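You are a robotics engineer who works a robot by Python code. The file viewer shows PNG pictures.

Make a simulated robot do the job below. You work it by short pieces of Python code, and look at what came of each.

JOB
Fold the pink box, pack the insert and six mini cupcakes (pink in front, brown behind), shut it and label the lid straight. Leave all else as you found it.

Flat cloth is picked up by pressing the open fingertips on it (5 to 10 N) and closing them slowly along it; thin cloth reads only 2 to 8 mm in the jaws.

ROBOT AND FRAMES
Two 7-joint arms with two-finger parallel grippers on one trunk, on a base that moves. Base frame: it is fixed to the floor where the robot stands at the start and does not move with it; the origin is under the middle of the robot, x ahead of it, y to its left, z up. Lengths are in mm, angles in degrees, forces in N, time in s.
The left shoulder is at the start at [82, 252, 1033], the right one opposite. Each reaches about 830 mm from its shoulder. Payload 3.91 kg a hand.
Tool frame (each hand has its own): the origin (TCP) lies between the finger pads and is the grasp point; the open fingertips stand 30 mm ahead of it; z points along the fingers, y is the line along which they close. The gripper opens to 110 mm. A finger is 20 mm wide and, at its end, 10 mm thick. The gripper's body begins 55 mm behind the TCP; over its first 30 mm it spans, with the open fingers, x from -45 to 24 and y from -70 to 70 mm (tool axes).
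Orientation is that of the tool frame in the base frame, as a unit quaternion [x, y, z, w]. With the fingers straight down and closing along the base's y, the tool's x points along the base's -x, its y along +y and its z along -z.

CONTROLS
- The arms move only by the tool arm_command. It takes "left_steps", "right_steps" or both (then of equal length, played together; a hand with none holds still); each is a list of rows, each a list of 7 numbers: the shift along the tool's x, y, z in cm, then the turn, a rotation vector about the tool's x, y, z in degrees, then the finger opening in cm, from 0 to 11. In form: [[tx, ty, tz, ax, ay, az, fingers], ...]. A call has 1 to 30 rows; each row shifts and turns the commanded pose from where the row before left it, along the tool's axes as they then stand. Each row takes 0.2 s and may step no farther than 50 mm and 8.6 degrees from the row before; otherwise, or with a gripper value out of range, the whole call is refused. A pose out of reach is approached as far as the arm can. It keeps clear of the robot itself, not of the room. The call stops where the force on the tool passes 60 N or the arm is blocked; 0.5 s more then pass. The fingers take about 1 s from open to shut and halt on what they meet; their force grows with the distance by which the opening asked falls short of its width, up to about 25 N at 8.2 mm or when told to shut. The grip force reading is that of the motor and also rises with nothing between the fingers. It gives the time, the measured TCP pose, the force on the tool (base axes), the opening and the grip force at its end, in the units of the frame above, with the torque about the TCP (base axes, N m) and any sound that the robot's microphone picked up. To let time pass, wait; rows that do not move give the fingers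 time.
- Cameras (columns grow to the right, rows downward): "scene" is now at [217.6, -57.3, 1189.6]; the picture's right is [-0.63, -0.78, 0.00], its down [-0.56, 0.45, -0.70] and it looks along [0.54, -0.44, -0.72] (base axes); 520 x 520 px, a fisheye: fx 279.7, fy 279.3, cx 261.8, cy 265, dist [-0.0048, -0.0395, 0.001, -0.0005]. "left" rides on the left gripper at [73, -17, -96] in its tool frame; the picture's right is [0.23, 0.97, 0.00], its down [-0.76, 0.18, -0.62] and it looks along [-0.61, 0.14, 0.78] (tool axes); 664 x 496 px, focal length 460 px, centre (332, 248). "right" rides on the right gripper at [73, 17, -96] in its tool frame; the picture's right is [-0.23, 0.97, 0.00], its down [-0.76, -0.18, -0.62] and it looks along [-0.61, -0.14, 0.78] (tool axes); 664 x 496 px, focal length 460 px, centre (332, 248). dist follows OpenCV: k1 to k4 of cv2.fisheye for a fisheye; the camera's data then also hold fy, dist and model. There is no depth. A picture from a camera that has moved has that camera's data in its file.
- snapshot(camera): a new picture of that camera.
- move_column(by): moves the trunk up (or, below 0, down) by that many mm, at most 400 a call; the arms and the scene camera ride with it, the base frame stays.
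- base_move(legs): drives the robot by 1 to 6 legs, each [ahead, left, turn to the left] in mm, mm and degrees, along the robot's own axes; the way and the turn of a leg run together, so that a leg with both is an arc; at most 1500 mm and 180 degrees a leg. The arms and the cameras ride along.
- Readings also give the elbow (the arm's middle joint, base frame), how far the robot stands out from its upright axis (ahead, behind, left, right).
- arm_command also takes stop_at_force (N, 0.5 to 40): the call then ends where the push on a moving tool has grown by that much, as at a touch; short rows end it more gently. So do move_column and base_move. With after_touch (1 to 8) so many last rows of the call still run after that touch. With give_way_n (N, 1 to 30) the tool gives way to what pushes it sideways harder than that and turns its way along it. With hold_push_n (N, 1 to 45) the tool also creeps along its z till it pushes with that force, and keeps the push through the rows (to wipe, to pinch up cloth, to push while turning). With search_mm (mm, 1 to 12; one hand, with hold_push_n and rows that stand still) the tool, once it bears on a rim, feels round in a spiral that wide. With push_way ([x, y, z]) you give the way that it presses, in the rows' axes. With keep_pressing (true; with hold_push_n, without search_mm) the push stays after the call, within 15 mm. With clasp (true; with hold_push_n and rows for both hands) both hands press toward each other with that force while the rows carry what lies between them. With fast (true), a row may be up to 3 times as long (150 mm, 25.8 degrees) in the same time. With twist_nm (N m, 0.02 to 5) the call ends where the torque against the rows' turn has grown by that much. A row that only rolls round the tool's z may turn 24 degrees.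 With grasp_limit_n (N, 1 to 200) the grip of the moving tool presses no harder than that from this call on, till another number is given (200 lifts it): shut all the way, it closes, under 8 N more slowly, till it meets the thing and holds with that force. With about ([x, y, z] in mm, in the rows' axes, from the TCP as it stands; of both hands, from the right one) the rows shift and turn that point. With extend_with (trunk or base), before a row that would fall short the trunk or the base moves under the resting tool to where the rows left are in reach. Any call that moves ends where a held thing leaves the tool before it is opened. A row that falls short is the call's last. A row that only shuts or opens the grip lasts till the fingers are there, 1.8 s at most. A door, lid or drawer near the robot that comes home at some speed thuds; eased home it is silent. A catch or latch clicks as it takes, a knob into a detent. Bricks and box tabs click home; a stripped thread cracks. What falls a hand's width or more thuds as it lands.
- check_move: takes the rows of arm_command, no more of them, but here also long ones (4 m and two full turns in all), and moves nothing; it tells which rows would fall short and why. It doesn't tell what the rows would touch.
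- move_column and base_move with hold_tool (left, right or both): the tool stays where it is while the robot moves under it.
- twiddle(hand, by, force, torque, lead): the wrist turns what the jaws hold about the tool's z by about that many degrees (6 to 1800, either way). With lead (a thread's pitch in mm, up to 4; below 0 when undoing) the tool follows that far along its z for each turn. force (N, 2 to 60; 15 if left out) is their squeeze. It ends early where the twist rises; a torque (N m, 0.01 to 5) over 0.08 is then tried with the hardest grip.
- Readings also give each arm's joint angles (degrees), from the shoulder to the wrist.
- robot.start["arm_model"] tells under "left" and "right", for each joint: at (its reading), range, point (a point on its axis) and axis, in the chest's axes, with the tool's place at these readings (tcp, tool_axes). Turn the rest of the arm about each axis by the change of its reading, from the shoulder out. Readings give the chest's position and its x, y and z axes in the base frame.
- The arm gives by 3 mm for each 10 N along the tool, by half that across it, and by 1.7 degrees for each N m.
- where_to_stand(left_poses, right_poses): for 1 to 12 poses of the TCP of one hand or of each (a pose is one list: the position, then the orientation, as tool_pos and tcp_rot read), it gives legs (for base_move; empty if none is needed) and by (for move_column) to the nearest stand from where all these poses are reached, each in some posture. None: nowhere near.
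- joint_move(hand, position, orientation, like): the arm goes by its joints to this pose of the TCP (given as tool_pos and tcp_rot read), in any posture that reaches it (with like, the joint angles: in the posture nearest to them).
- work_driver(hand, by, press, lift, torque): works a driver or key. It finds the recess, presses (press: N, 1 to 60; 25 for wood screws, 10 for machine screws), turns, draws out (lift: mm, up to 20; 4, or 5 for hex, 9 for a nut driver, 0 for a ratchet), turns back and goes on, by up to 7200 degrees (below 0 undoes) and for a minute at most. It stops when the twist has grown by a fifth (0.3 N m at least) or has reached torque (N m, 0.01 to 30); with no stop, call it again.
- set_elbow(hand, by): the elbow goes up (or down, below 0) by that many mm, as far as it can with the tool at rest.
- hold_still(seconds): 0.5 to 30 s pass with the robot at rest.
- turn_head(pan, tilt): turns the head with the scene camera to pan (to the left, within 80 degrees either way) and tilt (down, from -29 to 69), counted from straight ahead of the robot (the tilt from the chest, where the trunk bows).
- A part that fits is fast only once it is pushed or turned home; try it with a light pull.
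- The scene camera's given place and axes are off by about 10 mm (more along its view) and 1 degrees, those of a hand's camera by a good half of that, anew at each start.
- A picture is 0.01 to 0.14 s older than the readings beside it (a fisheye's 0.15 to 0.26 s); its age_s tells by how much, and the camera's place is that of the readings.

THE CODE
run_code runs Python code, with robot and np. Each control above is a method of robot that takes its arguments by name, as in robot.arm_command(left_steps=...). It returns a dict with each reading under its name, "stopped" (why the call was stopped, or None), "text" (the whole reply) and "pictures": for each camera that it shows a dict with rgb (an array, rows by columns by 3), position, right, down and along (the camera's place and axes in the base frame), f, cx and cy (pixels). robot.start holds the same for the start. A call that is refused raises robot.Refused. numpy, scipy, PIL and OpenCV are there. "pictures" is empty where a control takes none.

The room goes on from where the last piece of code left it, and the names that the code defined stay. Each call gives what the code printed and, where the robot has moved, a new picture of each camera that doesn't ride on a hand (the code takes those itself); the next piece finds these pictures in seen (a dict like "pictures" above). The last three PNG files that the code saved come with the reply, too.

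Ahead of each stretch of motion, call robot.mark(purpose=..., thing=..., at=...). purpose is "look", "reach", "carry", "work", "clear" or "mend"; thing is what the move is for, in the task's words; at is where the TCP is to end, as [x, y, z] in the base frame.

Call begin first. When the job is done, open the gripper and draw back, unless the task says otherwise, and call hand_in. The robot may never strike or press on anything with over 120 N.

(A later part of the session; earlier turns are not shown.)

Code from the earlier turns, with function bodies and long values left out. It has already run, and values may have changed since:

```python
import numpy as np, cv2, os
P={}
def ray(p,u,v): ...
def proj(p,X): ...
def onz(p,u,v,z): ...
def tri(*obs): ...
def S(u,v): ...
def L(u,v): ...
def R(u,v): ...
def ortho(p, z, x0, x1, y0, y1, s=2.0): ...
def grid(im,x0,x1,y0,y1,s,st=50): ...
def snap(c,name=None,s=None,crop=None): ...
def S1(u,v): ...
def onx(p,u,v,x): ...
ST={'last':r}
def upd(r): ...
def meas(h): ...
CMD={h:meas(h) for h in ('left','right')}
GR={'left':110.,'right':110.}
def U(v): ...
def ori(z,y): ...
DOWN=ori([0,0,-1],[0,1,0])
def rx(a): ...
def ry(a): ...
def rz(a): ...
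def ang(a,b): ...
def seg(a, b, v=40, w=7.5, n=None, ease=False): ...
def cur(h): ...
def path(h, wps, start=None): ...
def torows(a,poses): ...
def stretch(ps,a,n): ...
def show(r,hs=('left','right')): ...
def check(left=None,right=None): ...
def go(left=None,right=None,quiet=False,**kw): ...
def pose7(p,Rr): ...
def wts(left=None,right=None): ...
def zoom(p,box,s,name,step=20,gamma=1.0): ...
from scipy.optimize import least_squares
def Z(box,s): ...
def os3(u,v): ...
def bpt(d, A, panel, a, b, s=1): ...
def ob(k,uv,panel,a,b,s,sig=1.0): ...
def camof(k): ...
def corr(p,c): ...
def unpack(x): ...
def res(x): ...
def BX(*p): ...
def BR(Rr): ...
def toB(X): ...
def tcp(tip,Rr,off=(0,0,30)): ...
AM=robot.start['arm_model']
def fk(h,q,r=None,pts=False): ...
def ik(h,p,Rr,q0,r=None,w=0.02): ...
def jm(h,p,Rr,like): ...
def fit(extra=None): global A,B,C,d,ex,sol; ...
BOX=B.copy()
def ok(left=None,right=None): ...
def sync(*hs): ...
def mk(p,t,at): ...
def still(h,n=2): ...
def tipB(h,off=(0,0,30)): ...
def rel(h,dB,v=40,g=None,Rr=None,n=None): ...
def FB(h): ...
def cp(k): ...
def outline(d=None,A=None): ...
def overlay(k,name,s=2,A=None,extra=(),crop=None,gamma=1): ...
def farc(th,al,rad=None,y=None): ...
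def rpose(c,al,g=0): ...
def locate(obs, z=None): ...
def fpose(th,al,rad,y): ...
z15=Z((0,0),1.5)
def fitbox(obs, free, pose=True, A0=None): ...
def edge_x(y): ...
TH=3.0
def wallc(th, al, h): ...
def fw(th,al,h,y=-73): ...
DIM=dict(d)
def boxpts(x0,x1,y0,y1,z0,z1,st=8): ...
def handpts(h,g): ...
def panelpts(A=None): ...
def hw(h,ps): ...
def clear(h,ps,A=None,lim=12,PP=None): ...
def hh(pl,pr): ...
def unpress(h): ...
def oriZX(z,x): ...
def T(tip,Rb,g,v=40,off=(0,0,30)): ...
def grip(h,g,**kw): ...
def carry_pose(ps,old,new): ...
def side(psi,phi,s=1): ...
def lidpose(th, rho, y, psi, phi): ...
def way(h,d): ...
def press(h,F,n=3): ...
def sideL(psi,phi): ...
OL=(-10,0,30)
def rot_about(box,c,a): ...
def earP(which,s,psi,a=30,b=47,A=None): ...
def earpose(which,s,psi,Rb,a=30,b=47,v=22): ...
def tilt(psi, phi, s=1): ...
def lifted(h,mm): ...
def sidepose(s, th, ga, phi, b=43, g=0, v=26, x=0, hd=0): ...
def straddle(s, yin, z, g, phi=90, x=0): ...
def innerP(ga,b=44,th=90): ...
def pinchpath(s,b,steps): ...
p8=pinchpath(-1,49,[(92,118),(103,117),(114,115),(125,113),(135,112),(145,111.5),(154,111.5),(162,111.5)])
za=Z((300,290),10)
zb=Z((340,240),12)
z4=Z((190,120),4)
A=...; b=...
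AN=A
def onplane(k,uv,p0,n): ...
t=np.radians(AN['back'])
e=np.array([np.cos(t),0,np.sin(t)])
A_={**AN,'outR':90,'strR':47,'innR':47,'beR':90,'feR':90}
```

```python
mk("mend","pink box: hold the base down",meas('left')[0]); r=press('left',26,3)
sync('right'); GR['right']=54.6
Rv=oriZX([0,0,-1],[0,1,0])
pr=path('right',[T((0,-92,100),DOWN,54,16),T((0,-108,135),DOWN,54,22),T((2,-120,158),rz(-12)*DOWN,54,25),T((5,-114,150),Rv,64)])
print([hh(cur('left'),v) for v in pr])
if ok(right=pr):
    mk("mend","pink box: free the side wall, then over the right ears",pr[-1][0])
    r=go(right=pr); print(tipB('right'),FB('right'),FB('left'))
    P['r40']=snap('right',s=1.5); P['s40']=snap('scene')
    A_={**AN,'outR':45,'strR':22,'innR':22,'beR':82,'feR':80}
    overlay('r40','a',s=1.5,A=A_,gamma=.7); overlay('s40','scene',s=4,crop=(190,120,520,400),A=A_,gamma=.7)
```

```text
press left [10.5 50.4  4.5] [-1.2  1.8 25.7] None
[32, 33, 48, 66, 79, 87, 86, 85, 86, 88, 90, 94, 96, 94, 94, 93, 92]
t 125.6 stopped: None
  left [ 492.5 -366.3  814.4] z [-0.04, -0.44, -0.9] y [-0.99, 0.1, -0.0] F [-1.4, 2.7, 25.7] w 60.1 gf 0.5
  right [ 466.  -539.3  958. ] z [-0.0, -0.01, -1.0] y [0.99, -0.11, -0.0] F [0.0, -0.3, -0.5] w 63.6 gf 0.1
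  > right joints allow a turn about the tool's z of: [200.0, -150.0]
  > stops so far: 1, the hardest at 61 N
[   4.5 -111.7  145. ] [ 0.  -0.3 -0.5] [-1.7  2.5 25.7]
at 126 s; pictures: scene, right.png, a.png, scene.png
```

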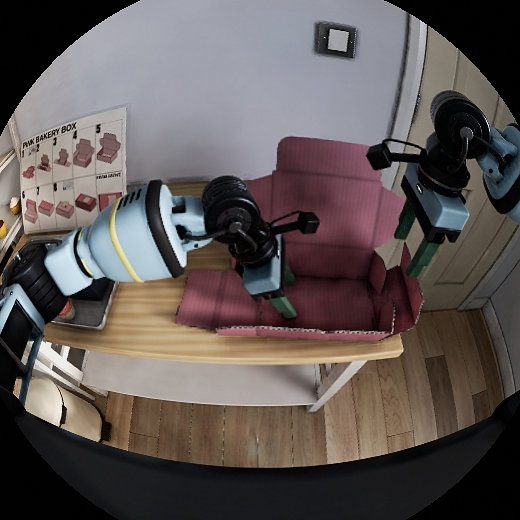

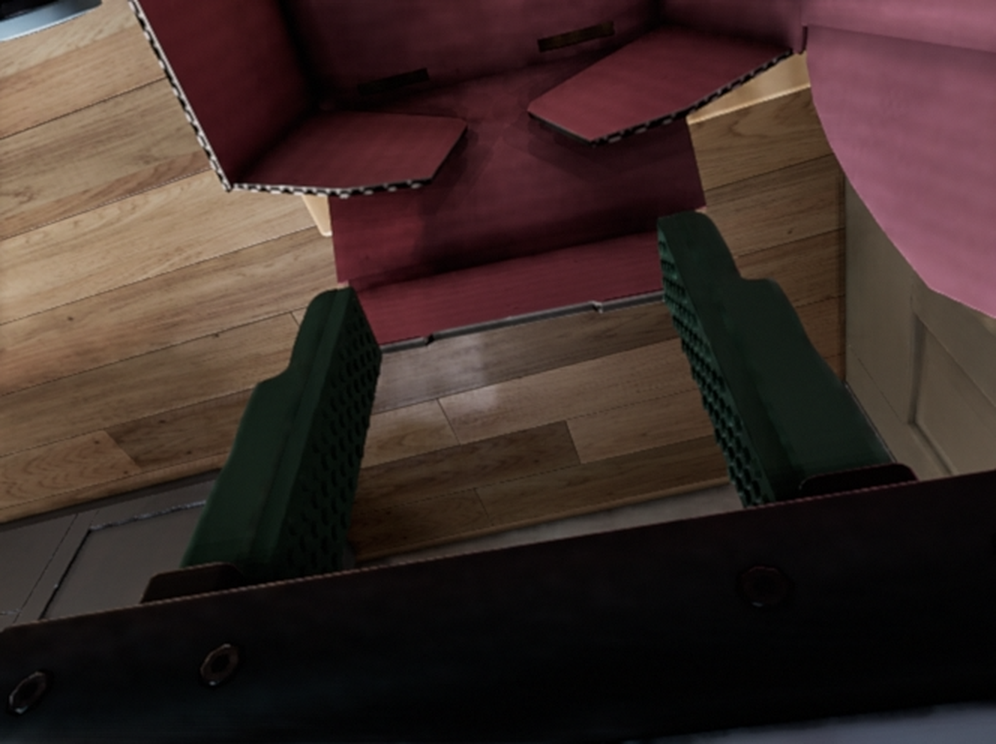

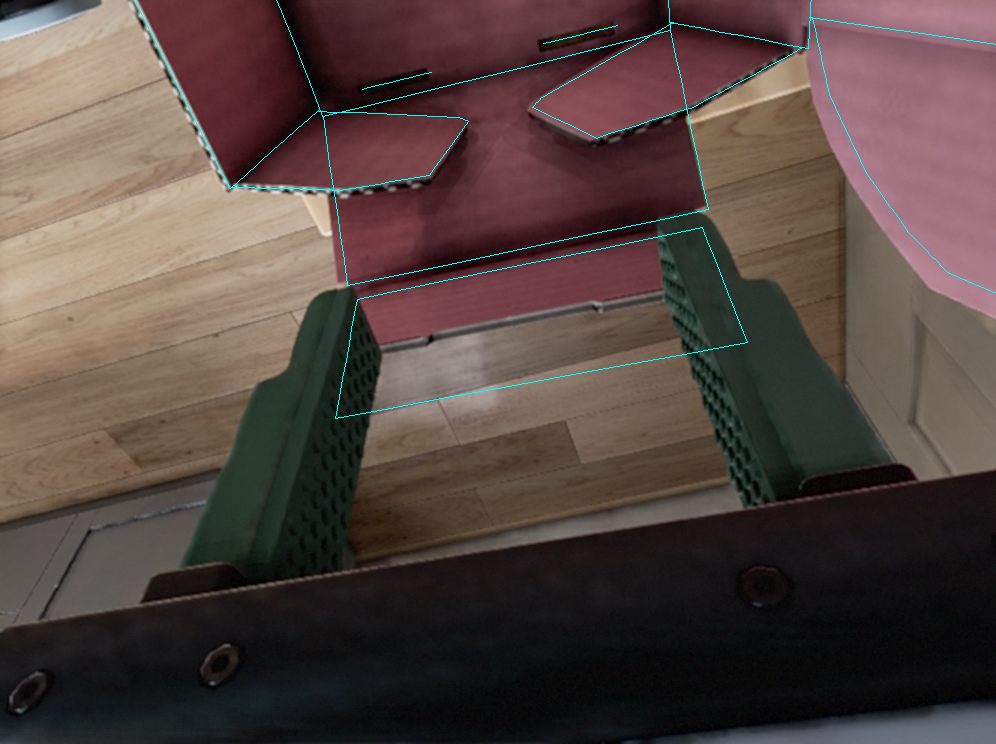

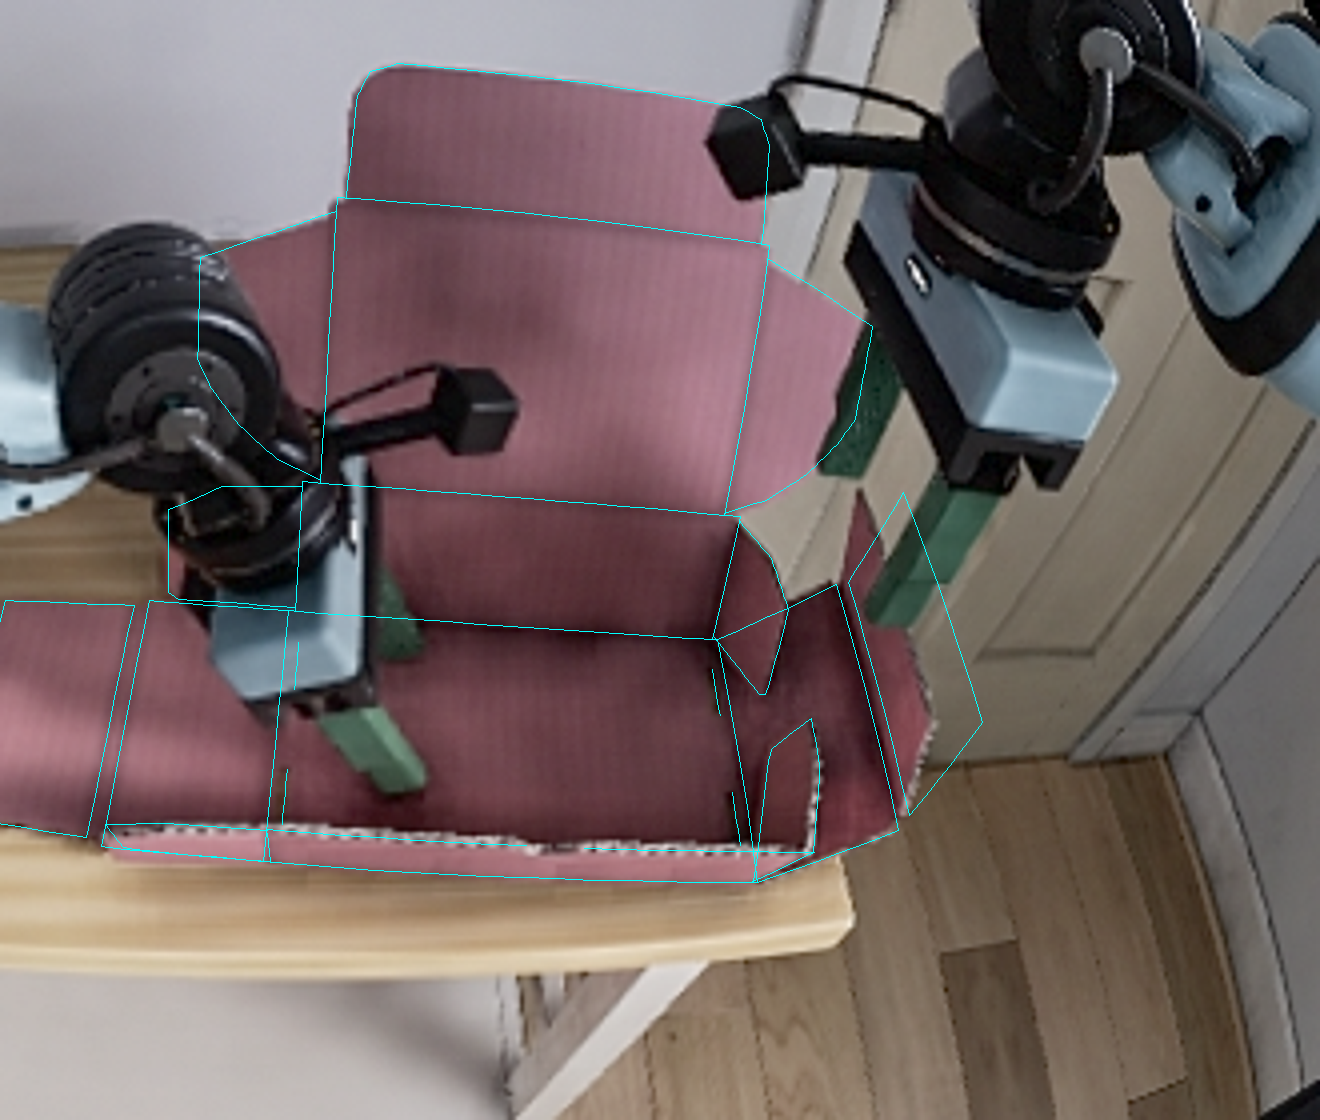

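```python
print(TH)
snap('scene','s41'); snap('right','r41'); snap('left','l41')
print(ST['last']['text'])
```

```text
3.0
time: 125.6
left_tool_pos: [492.5, -366.3, 814.4]
left_tcp_rot: [-0.652, 0.723, -0.152, -0.168]
left_wrist_force: [-1.4, 2.7, 25.7]
left_still pressing with: 26
left_ft_torque: [0.02, 0.29, 0.01]
left_gripper_width: 60.1
left_gripper_force: 0.5
left_joint angles: [108.2, 17.8, -79.5, 94.2, -95.6, 71.8, -20.2]
left_elbow: [403.0, 5.8, 957.4]
right_tool_pos: [466.0, -539.3, 958.0]
right_tcp_rot: [0.746, 0.666, -0.005, 0.004]
right_wrist_force: [0.0, -0.3, -0.5]
right_ft_torque: [0.01, -0.01, -0.03]
right_gripper_width: 63.6
right_gripper_force: 0.1
right_joint angles: [134.7, 46.9, -84.9, 109.3, -78.4, 100.5, -22.3]
right_elbow: [297.7, -788.3, 1088.1]
right joints allow a turn about the tool's z of: [200.0, -150.0]
trunk travel left (down, up): [-297.0, 217.0]
robot x, y, heading: [-7.1, -298.5, -2.6]
stands out: [561.0, 317.0, 391.0, 542.0]
chest position: [55.7, -302.5, 1048.7]
chest axes: [[0.8325, -0.0362, -0.5529], [0.0432, 0.9991, -0.0003], [0.5524, -0.0236, 0.8333]]
head pan, tilt: [0.0, 50.0]
stops so far: 1, the hardest at 61 N
at 126 s; pictures: s41.png, r41.png, l41.png
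```

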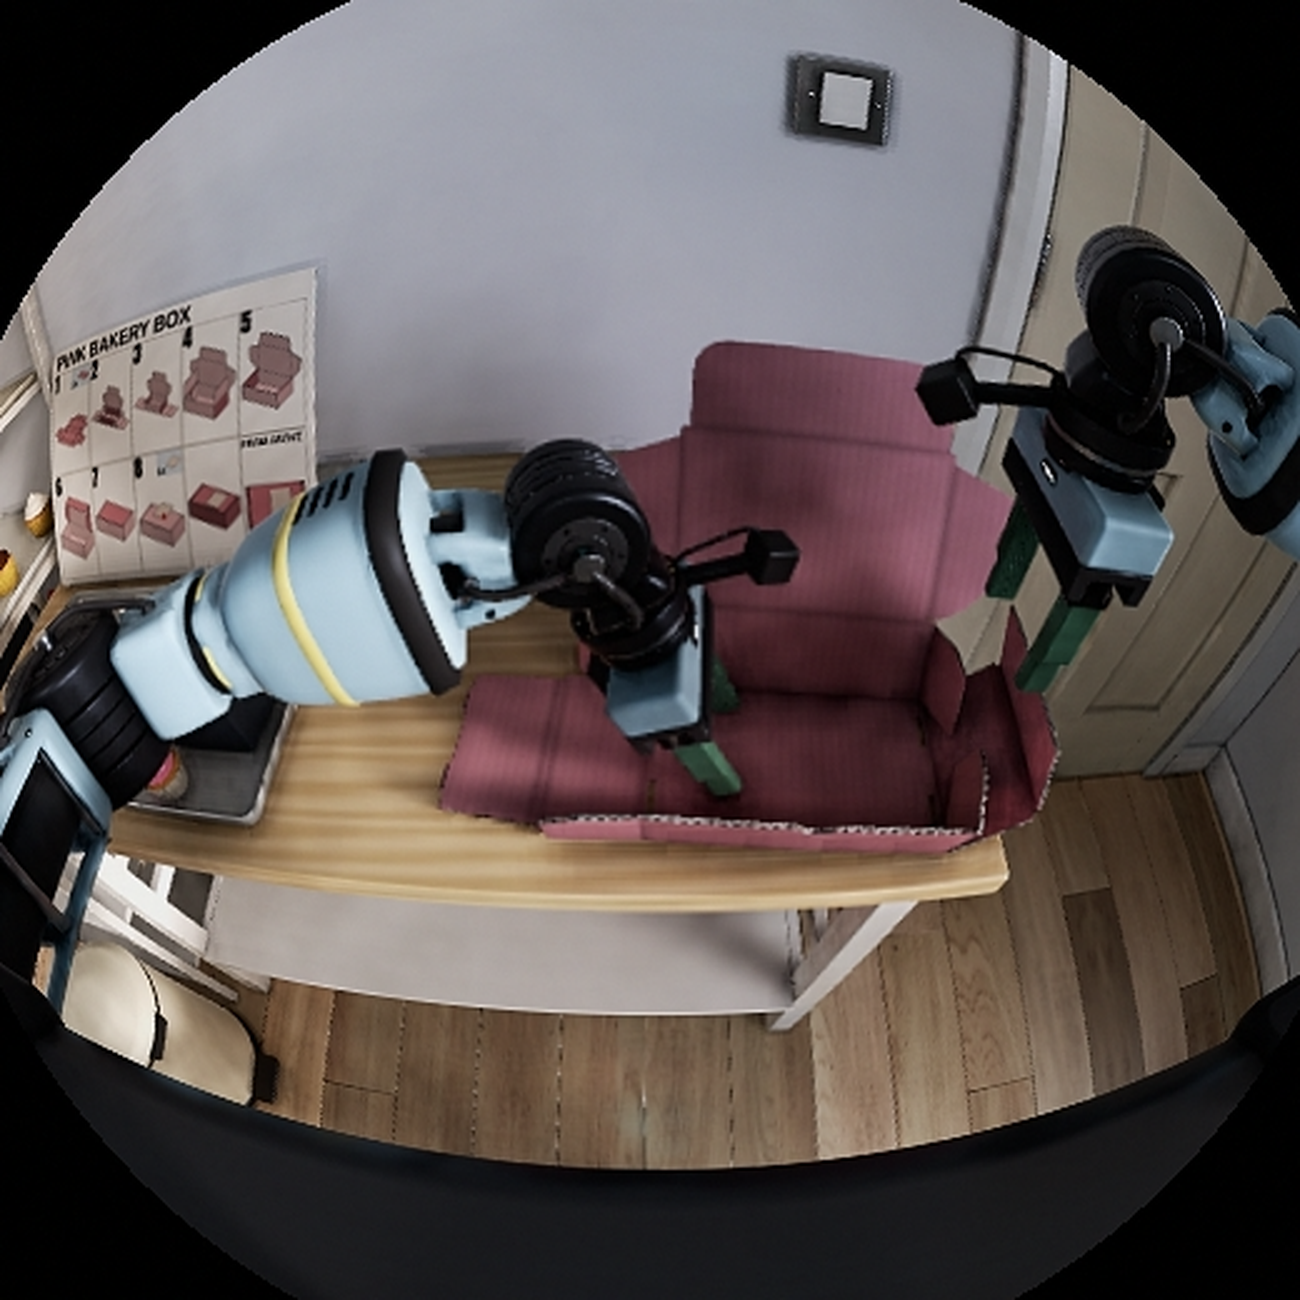

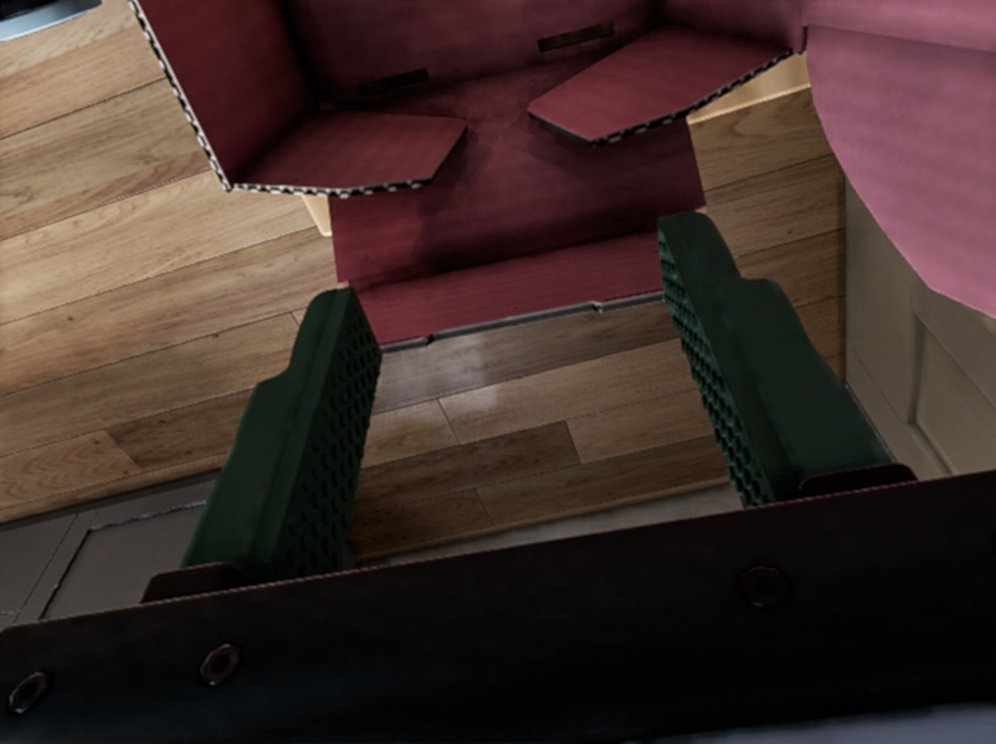

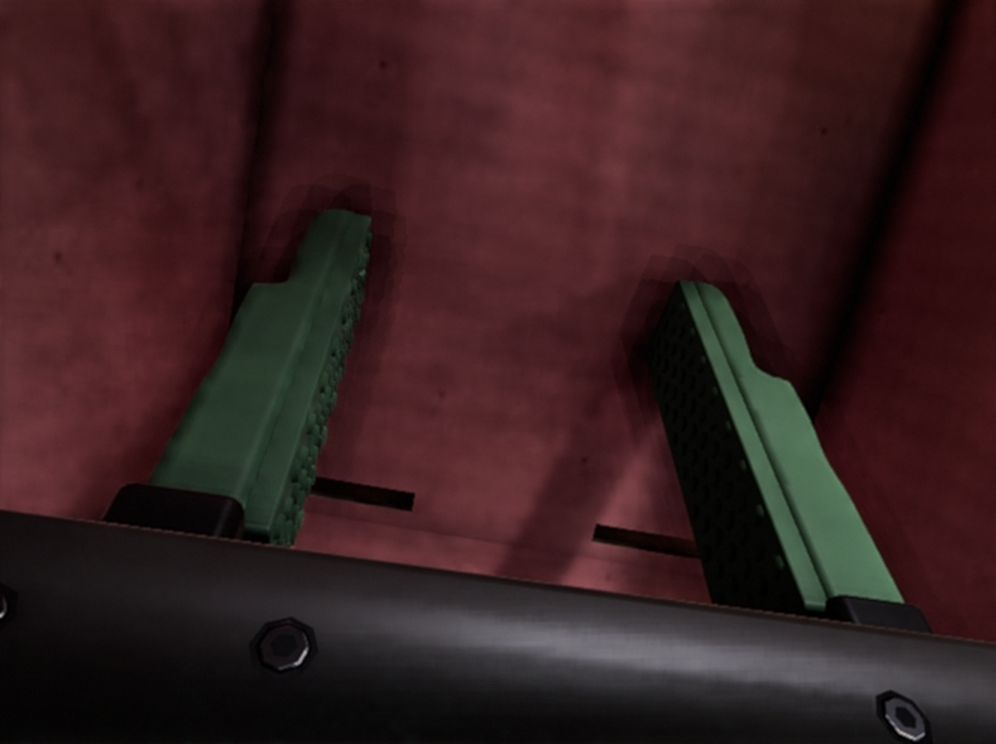

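```python
print(tipB('right'),toB(CMD['right'][0]+CMD['right'][1].apply([0,0,30])))
# material points on the ear tops followed by the fingers
def eartop(which,wall,psi,b,s=-1):
    a=np.interp(b,[0,36.7,61.7],[64,62,48.6]); A={**AN,('back' if which=='b' else 'front'):wall}
    return earP(which,s,psi,a,b,A)[0]
for f in np.linspace(0,1,5):
    print(eartop('b',66+24*f,82+4*f,48),eartop('f',74.5+15.5*f,80+6*f,47))
for k,v in handpts('right',26).items(): print(k,v.min(0),v.max(0))
```

```text
[   4.5 -111.7  145. ] [   5. -114.  150.]
[  46.7 -111.9   70.4] [ -37.9 -113.4   66.8]
[  39.4 -111.    67.9] [ -33.3 -112.1   64.7]
[  32.3 -110.2   64.6] [ -28.8 -110.9   62.3]
[  25.7 -109.4   60.6] [ -24.5 -109.7   59.5]
[  19.5 -108.5   55.9] [ -20.5 -108.5   56.5]
fing [-10. -28. -42.] [10. 28. 30.]
body [ -65.7  -70.  -255.6] [ 66.  70. -42.]
cam [  40.    -8.6 -150. ] [111.9  46.2 -80.8]
at 126 s; pictures: none, as the robot has not moved
```

```python
Rv=oriZX([0,0,-1],[0,1,0])
W=[T((4.5,-111,74),Rv,64,30),T((2,-111,68),Rv,60,4),T((0,-110.5,64),Rv,52,3),T((0,-110,60),Rv,42,2.5),T((0,-109.5,56),Rv,31,2),T((0,-109,52),Rv,22,2)]
ps=path('right',W)+[W[-1][:3]]
print(len(ps))
if ok(right=ps):
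    mk('work','pink box: stand front and back walls upright by their right ears',W[-1][0])
    r=go(right=ps); print(tipB('right'),FB('right'))
    snap('right','r42')
```

```text
16
t 130.1 stopped: None
  left [ 492.4 -366.3  814.4] z [-0.04, -0.44, -0.9] y [-0.99, 0.1, -0.0] F [0.2, 1.7, 25.3] w 60.1 gf 0.4
  right [ 460.4 -535.2  870.1] z [0.01, -0.02, -1.0] y [0.99, -0.11, 0.01] F [-1.4, -1.6, 21.2] w 24.8 gf 0.0
  > right joints allow a turn about the tool's z of: [190.0, -150.0]
  > stops so far: 1, the hardest at 61 N
[  -1.3 -108.4   57.1] [-1.2 -1.8 21.2]
at 130 s; pictures: scene, r42.png
```

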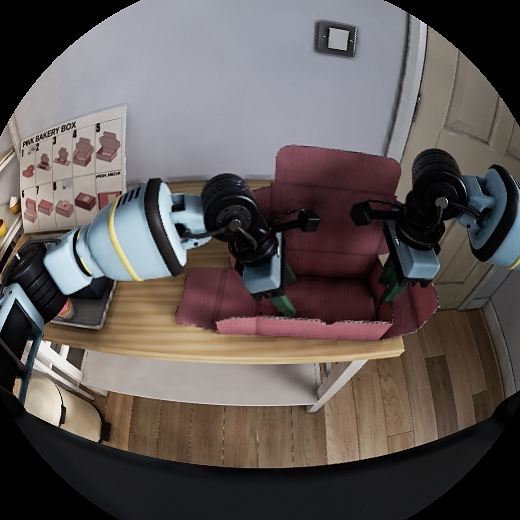

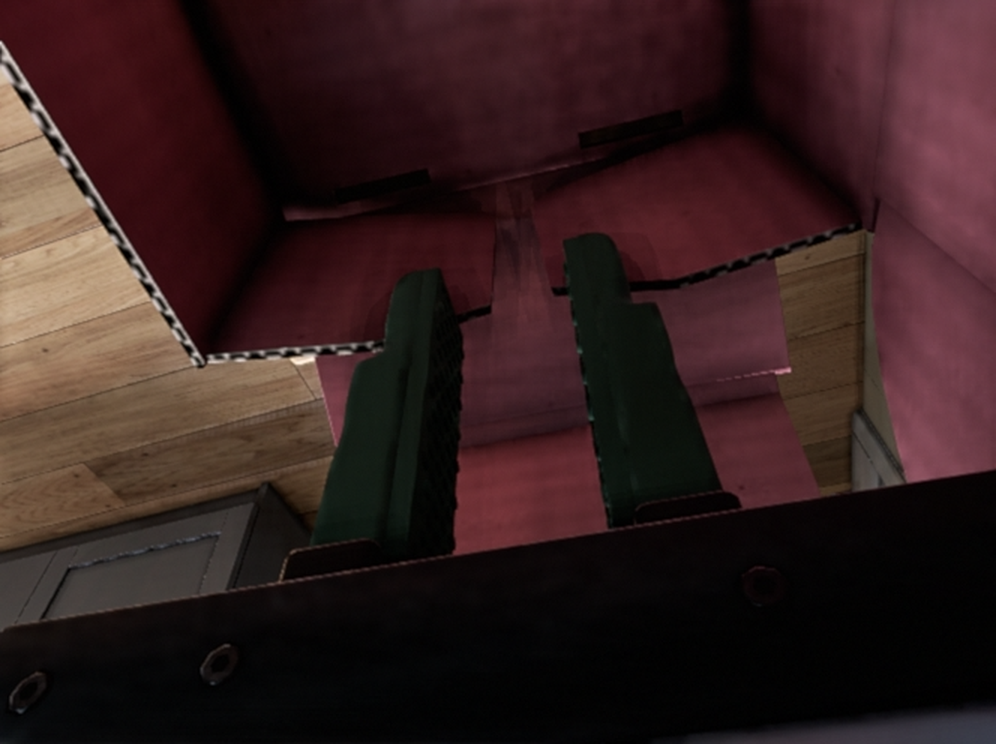

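```python
snap('scene','s42'); snap('left','l42')
A={**AN,'front':88,'back':88,'feR':82,'beR':82,'outR':30,'strR':30,'innR':30}
overlay('r42','o1',1.8,A); overlay('s42','o2',4,A,crop=(160,120,460,360)); overlay('l42','o3',1.5,A)
```

```text
Traceback (most recent call last):
  File "code76", line 3, in <module>
    overlay('r42','o1',1.8,A); overlay('s42','o2',4,A,crop=(160,120,460,360)); overlay('l42','o3',1.5,A)
    ~~~~~~~^^^^^^^^^^^^^^^^^^
  File "code21", line 24, in overlay
    p=cp(k); a=(p['rgb']/255.)**gamma; im=Image.fromarray((a*255).astype(np.uint8))
  File "code21", line 3, in cp
    p=P[k] if isinstance(k,str) else k
      ~^^^
KeyError: 'r42'
at 130 s; pictures: s42.png, l42.png
```

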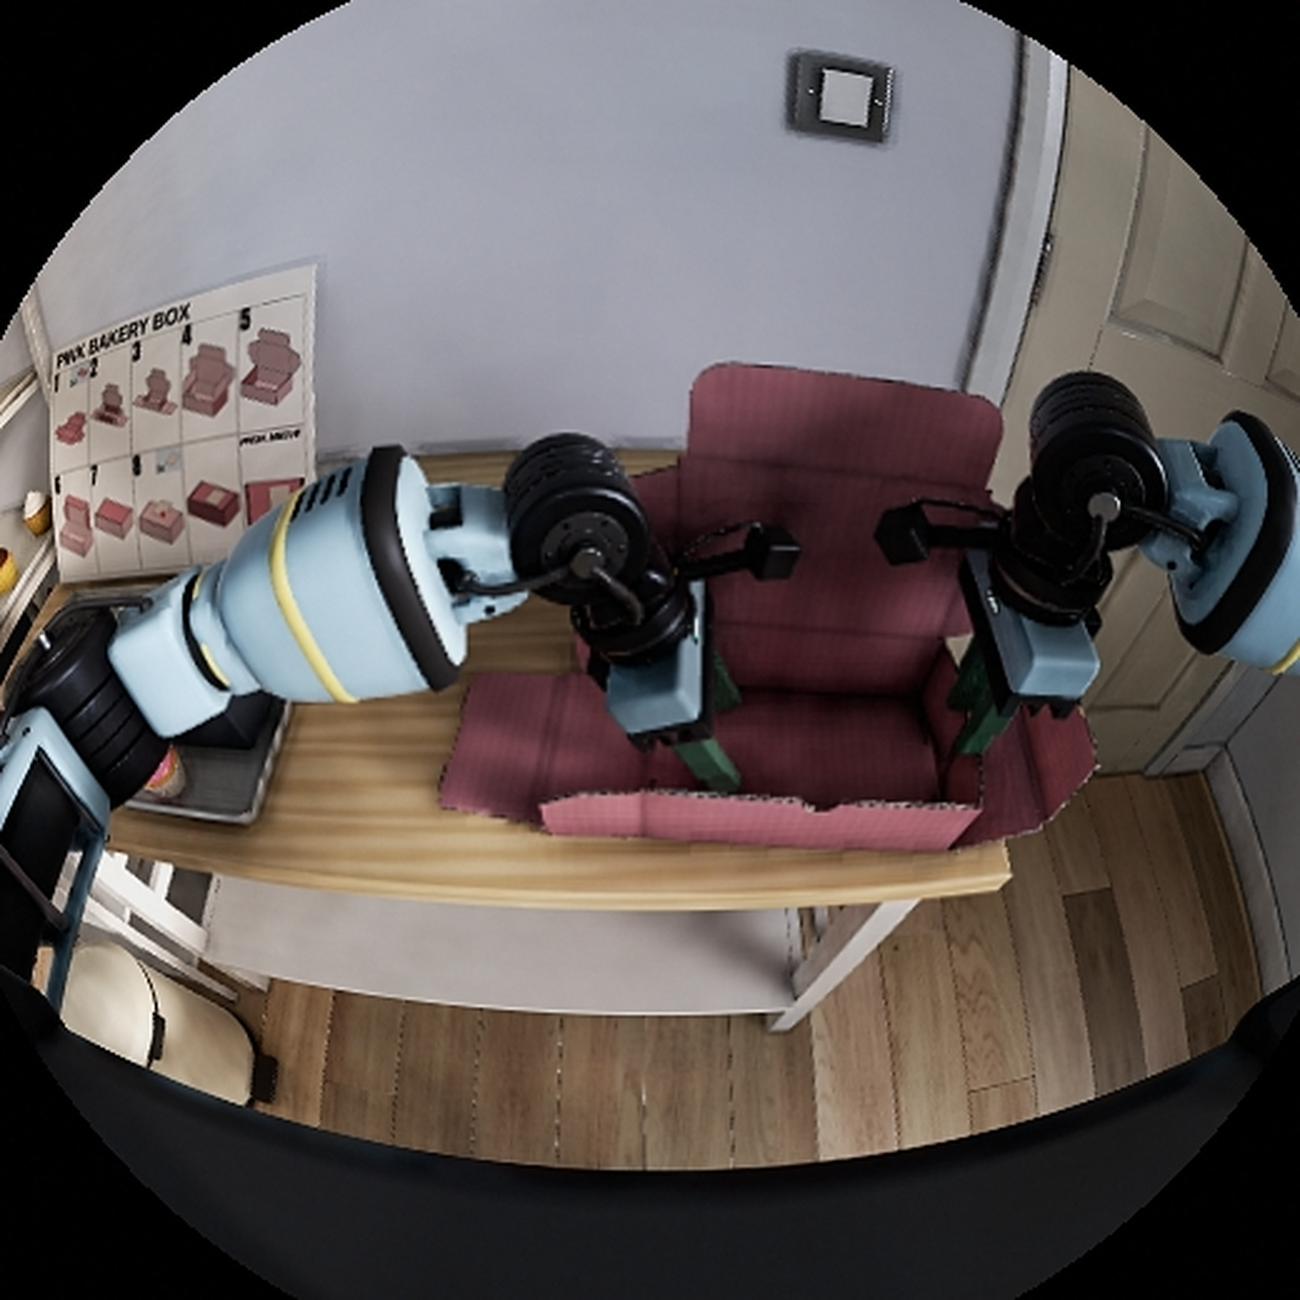

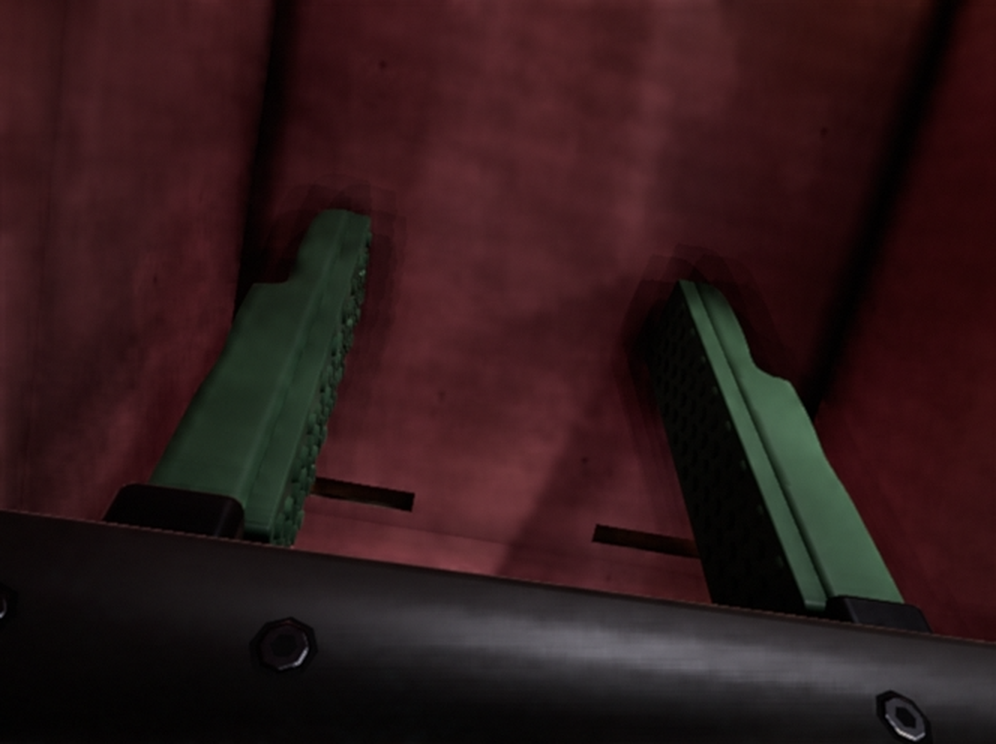

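```python
def S(c,k,s=None,crop=None):
    P[k]=snap(c,k) if s is None else snap(c,k,s,crop); return P[k]
S('right','r42');S('scene','s42');S('left','l42')
A={**AN,'front':88,'back':88,'feR':82,'beR':82,'outR':20,'strR':30,'innR':30}
overlay('r42','o1',1.8,A); overlay('s42','o2',4,A,crop=(160,120,460,360)); overlay('l42','o3',1.5,A)
```

```text
at 130 s; pictures: o1.png, o2.png, o3.png
```

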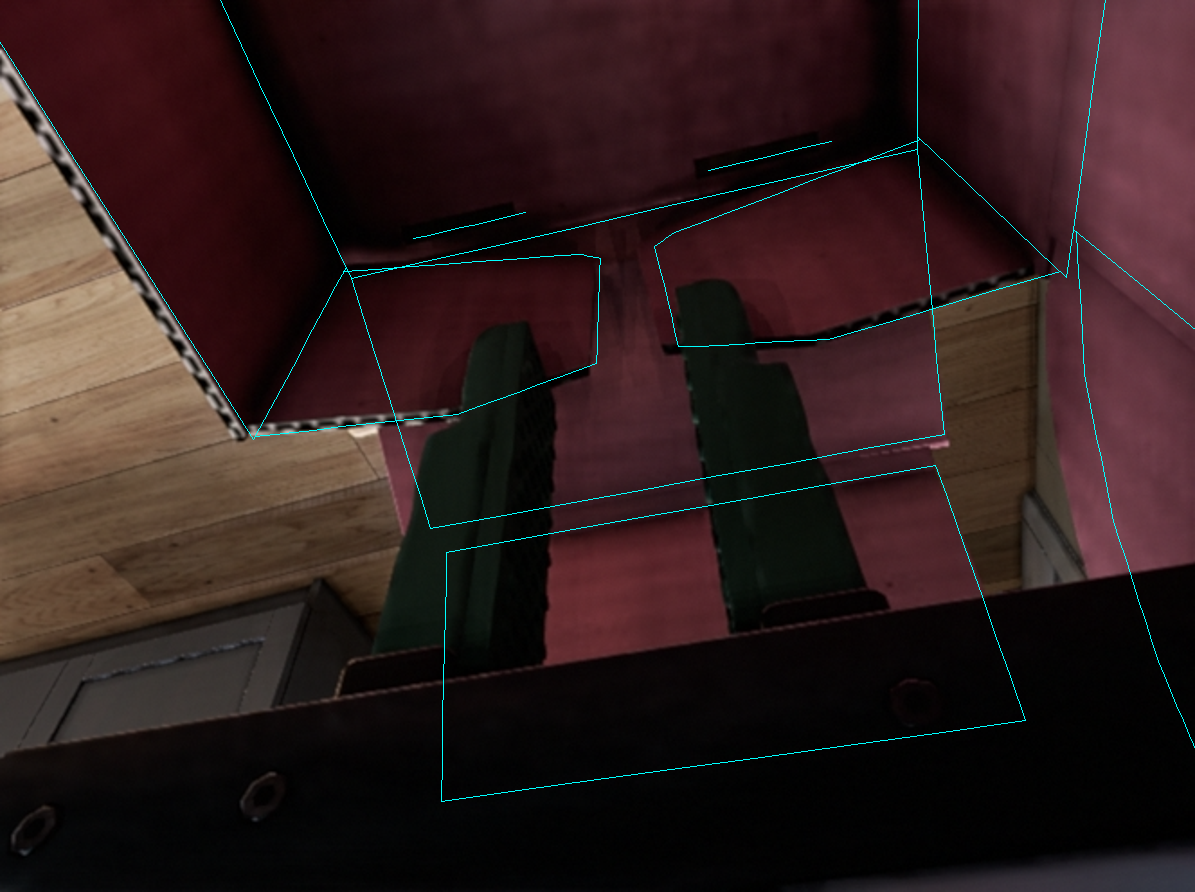

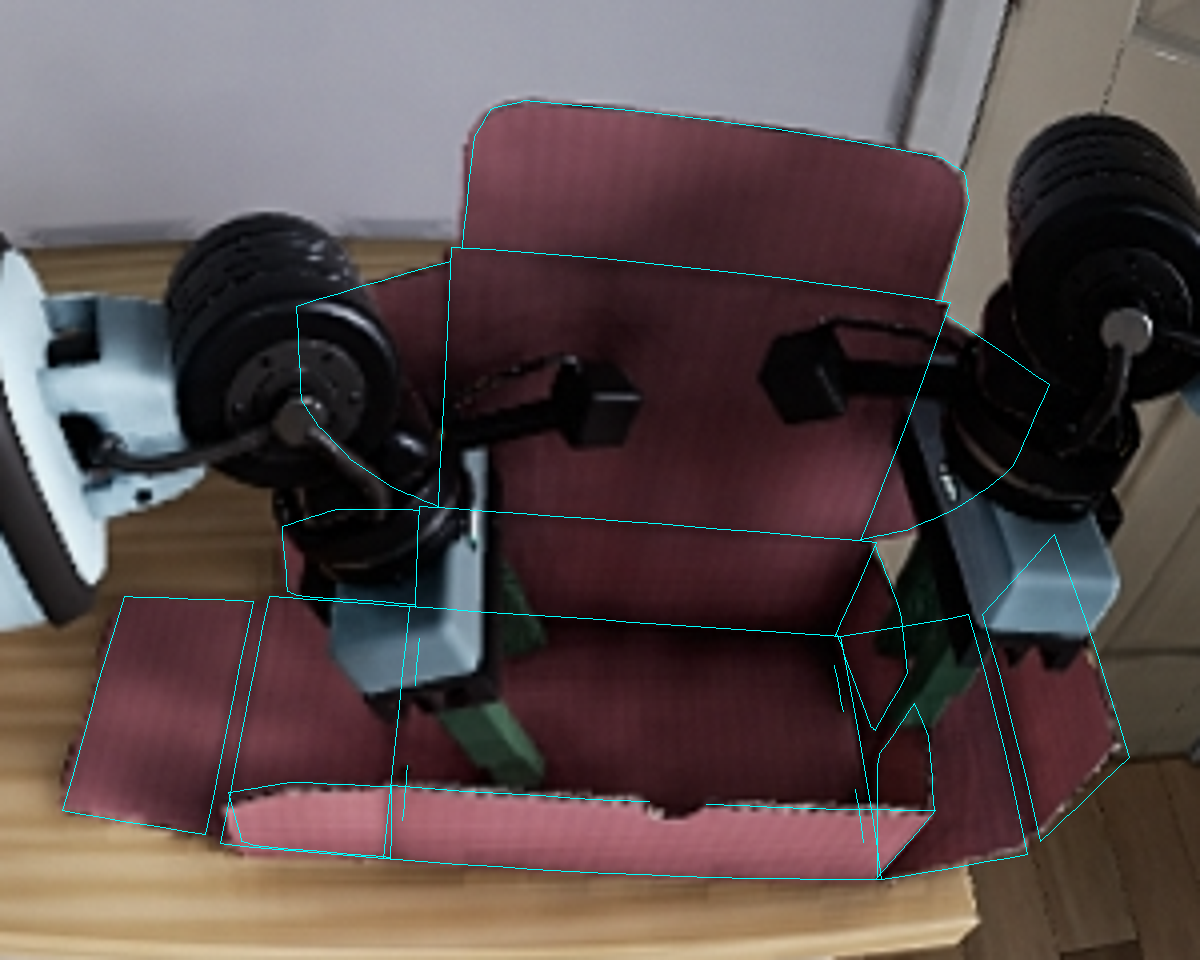

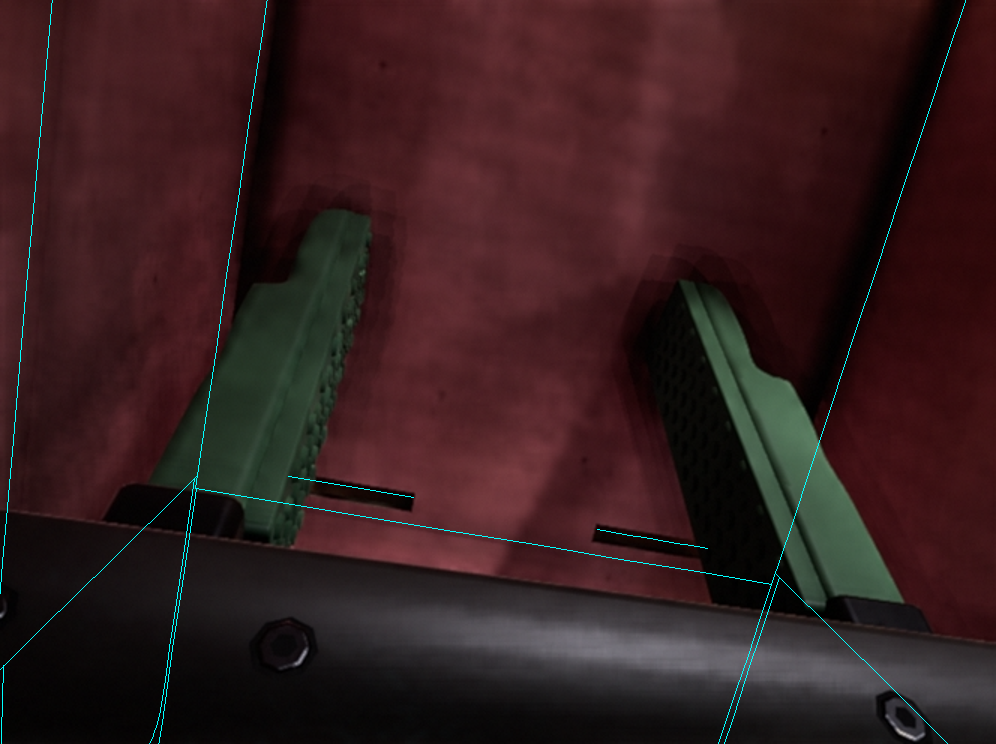

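```python
AN.update(front=88,back=88,lid=0,feR=82,beR=82,outR=18,strR=30,innR=35,beL=0,feL=0,flR=0)
def armpts(h,q):
    p,Rr,J=fk(h,q,pts=True); return J
def chk(h,ps,A=None,lim=10,q=None,step=1,other=None):
    q=np.array(ST['last'][h+'_joint angles']) if q is None else q
    PP=panelpts(A)
    for i in range(0,len(ps),step):
        q,e=ik(h,ps[i][0],ps[i][1],q); J=armpts(h,q)
        c=clear(h,ps[i],PP=PP,lim=lim); zm=c.pop('zmin')
        print(i,np.round(toB(ps[i][0]+ps[i][1].apply([0,0,30]))),c,'zmin',min(zm.values()),'q',np.round(q).astype(int).tolist(),e,'elb',np.round(J[3]).astype(int).tolist(),'wr',np.round(J[5]).astype(int).tolist(),('hh',hh(ps[i],other) if h=='left' else hh(other,ps[i])) if other else '')
    return q
q=None
for psi,hd,ph in [(-8,0,40),(20,0,40),(45,5,40),(70,12,41),(95,22,43),(120,32,45),(140,40,47),(160,48,48)]:
    p=earpose('b',1,psi,sideL(hd,ph),a=34,b=46); print(psi,end=' '); q=chk('left',[p],{**AN,'beL':max(psi,0)},q=q,other=cur('right'))
for psi,hd,ph in [(-8,10,65),(20,10,66),(45,8,68),(70,6,70),(95,4,72),(120,0,74),(140,0,76),(160,0,78)]:
    p=earpose('f',1,psi,sideL(hd,ph),a=38,b=44); print(psi,end=' '); q=chk('left',[p],{**AN,'beL':82,'feL':max(psi,0)},q=q,other=cur('right'))
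print(AM['left']['range'])
```

```text
-8 0 [ 86. 149.  33.] {'fing-beL': 3} zmin 26 q [97, 29, -61, 81, -76, 69, -55] 0.0 elb [367, 77, 913] wr [598, -123, 958] ('hh', 186)
20 0 [ 65. 153.  34.] {'fing-beL': 2} zmin 26 q [96, 33, -61, 88, -76, 68, -52] 0.0 elb [358, 94, 910] wr [578, -117, 959] ('hh', 184)
45 0 [ 46. 147.  35.] {'fing-beL': 2} zmin 27 q [94, 36, -61, 97, -81, 62, -42] 0.0 elb [346, 112, 907] wr [543, -119, 959] ('hh', 174)
70 0 [ 30. 133.  35.] {'fing-beL': 2} zmin 28 q [93, 38, -63, 106, -91, 58, -26] 0.0 elb [340, 120, 905] wr [505, -134, 963] ('hh', 153)
95 0 [ 22. 113.  36.] {'fing-beL': 2} zmin 28 q [93, 36, -64, 113, -107, 58, -5] 0.0 elb [343, 110, 898] wr [468, -163, 969] ('hh', 127)
120 0 [24. 91. 36.] {'fing-beL': 3, 'body-feL': 4} zmin 28 q [92, 31, -64, 115, -122, 64, 14] 0.0 elb [353, 83, 889] wr [443, -200, 974] ('hh', 99)
140 0 [30. 77. 35.] {'fing-beL': 3, 'body-frontL': 6, 'body-feL': 7} zmin 28 q [93, 26, -65, 115, -130, 70, 25] 0.0 elb [363, 57, 886] wr [432, -230, 979] ('hh', 83)
160 0 [41. 66. 35.] {'fing-beL': 2, 'body-frontL': 3} zmin 28 q [94, 21, -66, 113, -136, 76, 34] 0.0 elb [370, 31, 884] wr [426, -257, 982] ('hh', 72)
-8 0 [-86. 147.  37.] {'fing-feL': 5} zmin 33 q [96, 35, -62, 126, -102, 87, -1] 0.0 elb [352, 106, 913] wr [401, -179, 1020] ('hh', 124)
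20 0 [-67. 152.  38.] {'fing-feL': 2} zmin 34 q [97, 34, -62, 122, -101, 87, -4] 0.0 elb [356, 102, 917] wr [421, -180, 1022] ('hh', 119)
45 0 [-48. 147.  39.] {'fing-feL': 2} zmin 35 q [99, 31, -63, 117, -100, 89, -8] 0.0 elb [367, 87, 923] wr [442, -194, 1026] ('hh', 102)
70 0 [-32. 133.  39.] {'fing-feL': 3} zmin 36 q [101, 27, -65, 111, -100, 91, -10] 0.0 elb [379, 64, 929] wr [460, -217, 1029] ('hh', 79)
95 0 [-24. 115.  40.] {'fing-feL': 3} zmin 36 q [103, 23, -66, 107, -100, 92, -12] 0.0 elb [390, 39, 935] wr [468, -243, 1032] ('hh', 53)
120 0 [-23.  96.  40.] {'fing-feL': 3} zmin 37 q [105, 19, -68, 103, -100, 94, -15] 0.0 elb [397, 15, 941] wr [471, -270, 1034] ('hh', 30)
140 0 [-29.  81.  39.] {'fing-feL': 2} zmin 37 q [106, 16, -69, 102, -101, 95, -12] 0.0 elb [402, -3, 945] wr [462, -291, 1036] ('hh', 12)
160 0 [-41.  69.  39.] {'fing-feL': 1} zmin 37 q [107, 13, -71, 103, -101, 96, -9] 0.0 elb [404, -18, 947] wr [448, -310, 1037] ('hh', 3)
[[-66.0, 170.0], [-23.0, 147.0], [-147.0, 147.0], [2.0, 144.0], [-164.0, 164.0], [-115.0, 115.0], [-172.0, 172.0]]
at 130 s; pictures: none, as the robot has not moved
```

```python
def o3(hd,ph,ro): return sideL(hd,ph)*rz(ro)
print(ang(o3(10,50,90),tilt(10,50,-1)),ang(o3(10,50,-90),tilt(10,50,-1)))
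RO=90 if ang(o3(10,50,90),tilt(10,50,-1))<1 else -90
def ikE(h,p,Rr,q0,zel):
    lo,hi=np.array(AM[h]['range']).T
    def f(q):
        a,b,J=fk(h,q,pts=True); return np.r_[a-p,np.degrees((b*Rr.inv()).as_rotvec())*3,(J[3][2]-zel)*0.1,(q-q0)*0.001]
    return least_squares(f,q0,bounds=(lo+3,hi-3)).x
qup=ikE('left',*meas('left'),np.array(ST['last']['left_joint angles']),1040); print(qup)
q=qup
LB=[(-8,0,46,1),(20,3,46,1),(45,14,46,1),(70,24,47,1),(95,32,49,1),(120,38,51,1),(140,44,52,1),(160,50,53,1)]
for psi,hd,ph,ro in LB:
    p=earpose('b',1,psi,o3(hd,ph,ro*RO),a=40,b=47); print(psi,end=' '); q=chk('left',[p],{**AN,'beL':max(psi,0)},q=q,other=cur('right'))
LF=[(-8,25,66,.8),(20,22,67,.75),(45,18,68,.7),(70,14,69,.65),(95,10,70,.6),(120,6,70,.55),(140,3,70,.5),(160,0,70,.45)]
for psi,hd,ph,ro in LF:
    p=earpose('f',1,psi,o3(hd,ph,ro*RO),a=40,b=45); print(psi,end=' '); q=chk('left',[p],{**AN,'beL':82,'feL':max(psi,0)},q=q,other=cur('right'))
q=chk('left',[T((0,112,57),sideL(0,76),22)],{**AN,'beL':82,'feL':82},q=q,other=cur('right'))
```

```text
1.7202125559740844e-14 180.0
[ 125.7   17.7 -101.    94.4  -80.    54.7  -20.5]
-8 0 [ 89. 150.  39.] {'fing-beL': 9, 'body-flL': 4} zmin 32 q [110, 31, -77, 81, -69, 64, -143] 0.0 elb [383, 82, 968] wr [599, -138, 981] ('hh', 170)
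20 0 [ 66. 154.  40.] {'fing-beL': 3, 'body-flL': 9} zmin 33 q [109, 36, -78, 90, -72, 60, -136] 0.0 elb [371, 106, 969] wr [569, -130, 981] ('hh', 167)
45 0 [ 46. 149.  41.] {'fing-beL': 3, 'body-flL': 10} zmin 34 q [110, 40, -80, 103, -84, 52, -114] 0.0 elb [358, 129, 972] wr [519, -134, 982] ('hh', 154)
70 0 [ 30. 135.  41.] {'fing-beL': 3, 'body-flL': 7} zmin 35 q [109, 40, -81, 112, -100, 51, -90] 0.0 elb [357, 130, 971] wr [476, -155, 985] ('hh', 133)
95 0 [ 21. 114.  42.] {'fing-beL': 3} zmin 35 q [109, 36, -81, 116, -113, 56, -71] 0.0 elb [368, 111, 968] wr [448, -187, 991] ('hh', 107)
120 0 [23. 91. 42.] {'fing-beL': 3} zmin 35 q [110, 31, -82, 115, -119, 62, -59] 0.0 elb [384, 80, 968] wr [437, -222, 996] ('hh', 80)
140 0 [31. 76. 41.] {'fing-beL': 2, 'body-feL': 10, 'body-flL': 8} zmin 35 q [111, 26, -82, 113, -123, 66, -51] 0.0 elb [393, 56, 967] wr [432, -249, 998] ('hh', 65)
160 0 [41. 65. 41.] {'fing-beL': 3, 'body-lidL': 1, 'body-flL': 1} zmin 35 q [111, 22, -82, 111, -126, 70, -44] 0.0 elb [400, 33, 968] wr [433, -272, 1000] ('hh', 53)
-8 0 [-91. 148.  39.] {'fing-feL': 8} zmin 34 q [112, 38, -80, 131, -104, 76, -49] 0.0 elb [366, 120, 982] wr [374, -186, 1023] ('hh', 146)
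20 0 [-67. 152.  40.] {'fing-feL': 2} zmin 35 q [112, 38, -79, 125, -101, 76, -53] 0.0 elb [368, 118, 983] wr [404, -186, 1026] ('hh', 136)
45 0 [-45. 145.  41.] {'fing-feL': 2} zmin 36 q [113, 35, -79, 119, -98, 77, -57] 0.0 elb [376, 102, 985] wr [432, -198, 1028] ('hh', 121)
70 0 [-31. 134.  41.] {'fing-feL': 2} zmin 36 q [113, 32, -79, 114, -96, 78, -58] 0.0 elb [385, 85, 986] wr [450, -214, 1030] ('hh', 107)
95 0 [-23. 116.  42.] {'fing-feL': 2} zmin 37 q [114, 27, -79, 109, -95, 79, -58] 0.0 elb [394, 63, 987] wr [462, -235, 1031] ('hh', 89)
120 0 [-23.  95.  42.] {'fing-feL': 3} zmin 37 q [114, 24, -79, 106, -94, 79, -57] 0.0 elb [401, 43, 987] wr [464, -256, 1031] ('hh', 70)
140 0 [-29.  80.  41.] {'fing-feL': 3} zmin 37 q [114, 22, -79, 105, -94, 79, -54] 0.0 elb [404, 30, 986] wr [460, -271, 1031] ('hh', 57)
160 0 [-39.  68.  41.] {'fing-feL': 2} zmin 36 q [114, 20, -80, 106, -94, 80, -51] 0.0 elb [406, 20, 985] wr [453, -281, 1031] ('hh', 48)
0 [  0. 112.  57.] {'fing-feL': 3, 'fing-beL': 3, 'body-flL': 2} zmin 55 q [118, 21, -79, 99, -90, 86, -18] 0.0 elb [407, 28, 1006] wr [494, -264, 1054] ('hh', 42)
at 130 s; pictures: none, as the robot has not moved
```

```python
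def mincl(h,p,PP,skip=()):
    c=clear(h,p,PP=PP,lim=40); c.pop('zmin'); c={k:v for k,v in c.items() if not any(s in k for s in skip)}
    return min(c.values()) if c else 40, c
for psi in (140,156):
    PP=panelpts({**AN,'beL':psi})
    for hd,ph,ro in [(50,52,1),(58,52,1),(50,48,1),(50,50,.8),(45,50,.8),(55,52,.8),(45,48,.7),(52,52,.65)]:
        p=earpose('b',1,psi,o3(hd,ph,ro*RO),a=41,b=47); m,c=mincl('left',p,PP,('fing-beL',)); print(psi,hd,ph,ro,m,{k:v for k,v in c.items() if v<13})
```

```text
140 50 52 1 7 {'body-feL': 7, 'body-flL': 10}
140 58 52 1 6 {'body-frontL': 7, 'body-feL': 6}
140 50 48 1 3 {'body-feL': 3}
140 50 50 0.8 6 {'body-frontL': 7, 'body-feL': 6, 'body-flL': 12}
140 45 50 0.8 6 {'body-frontL': 11, 'body-feL': 8, 'body-flL': 6}
140 55 52 0.8 7 {'body-frontL': 7, 'body-feL': 8}
140 45 48 0.7 6 {'body-frontL': 7, 'body-feL': 6, 'body-flL': 9}
140 52 52 0.65 5 {'body-frontL': 8, 'body-feL': 5}
156 50 52 1 3 {'body-lidL': 4, 'body-feL': 12, 'body-flL': 3}
156 58 52 1 6 {'body-frontL': 6, 'body-lidL': 9, 'body-feL': 7, 'body-flL': 7}
156 50 48 1 7 {'body-lidL': 11, 'body-feL': 7, 'body-flL': 8}
156 50 50 0.8 2 {'body-frontL': 7, 'body-feL': 10, 'body-flL': 2}
156 45 50 0.8 1 {'body-frontL': 8, 'body-lidL': 10, 'body-feL': 9, 'body-flL': 1}
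156 55 52 0.8 4 {'body-frontL': 8, 'body-feL': 12, 'body-flL': 4}
156 45 48 0.7 2 {'body-frontL': 8, 'body-feL': 10, 'body-flL': 2}
156 52 52 0.65 5 {'body-frontL': 11, 'body-feL': 12, 'body-flL': 5}
at 130 s; pictures: none, as the robot has not moved
```

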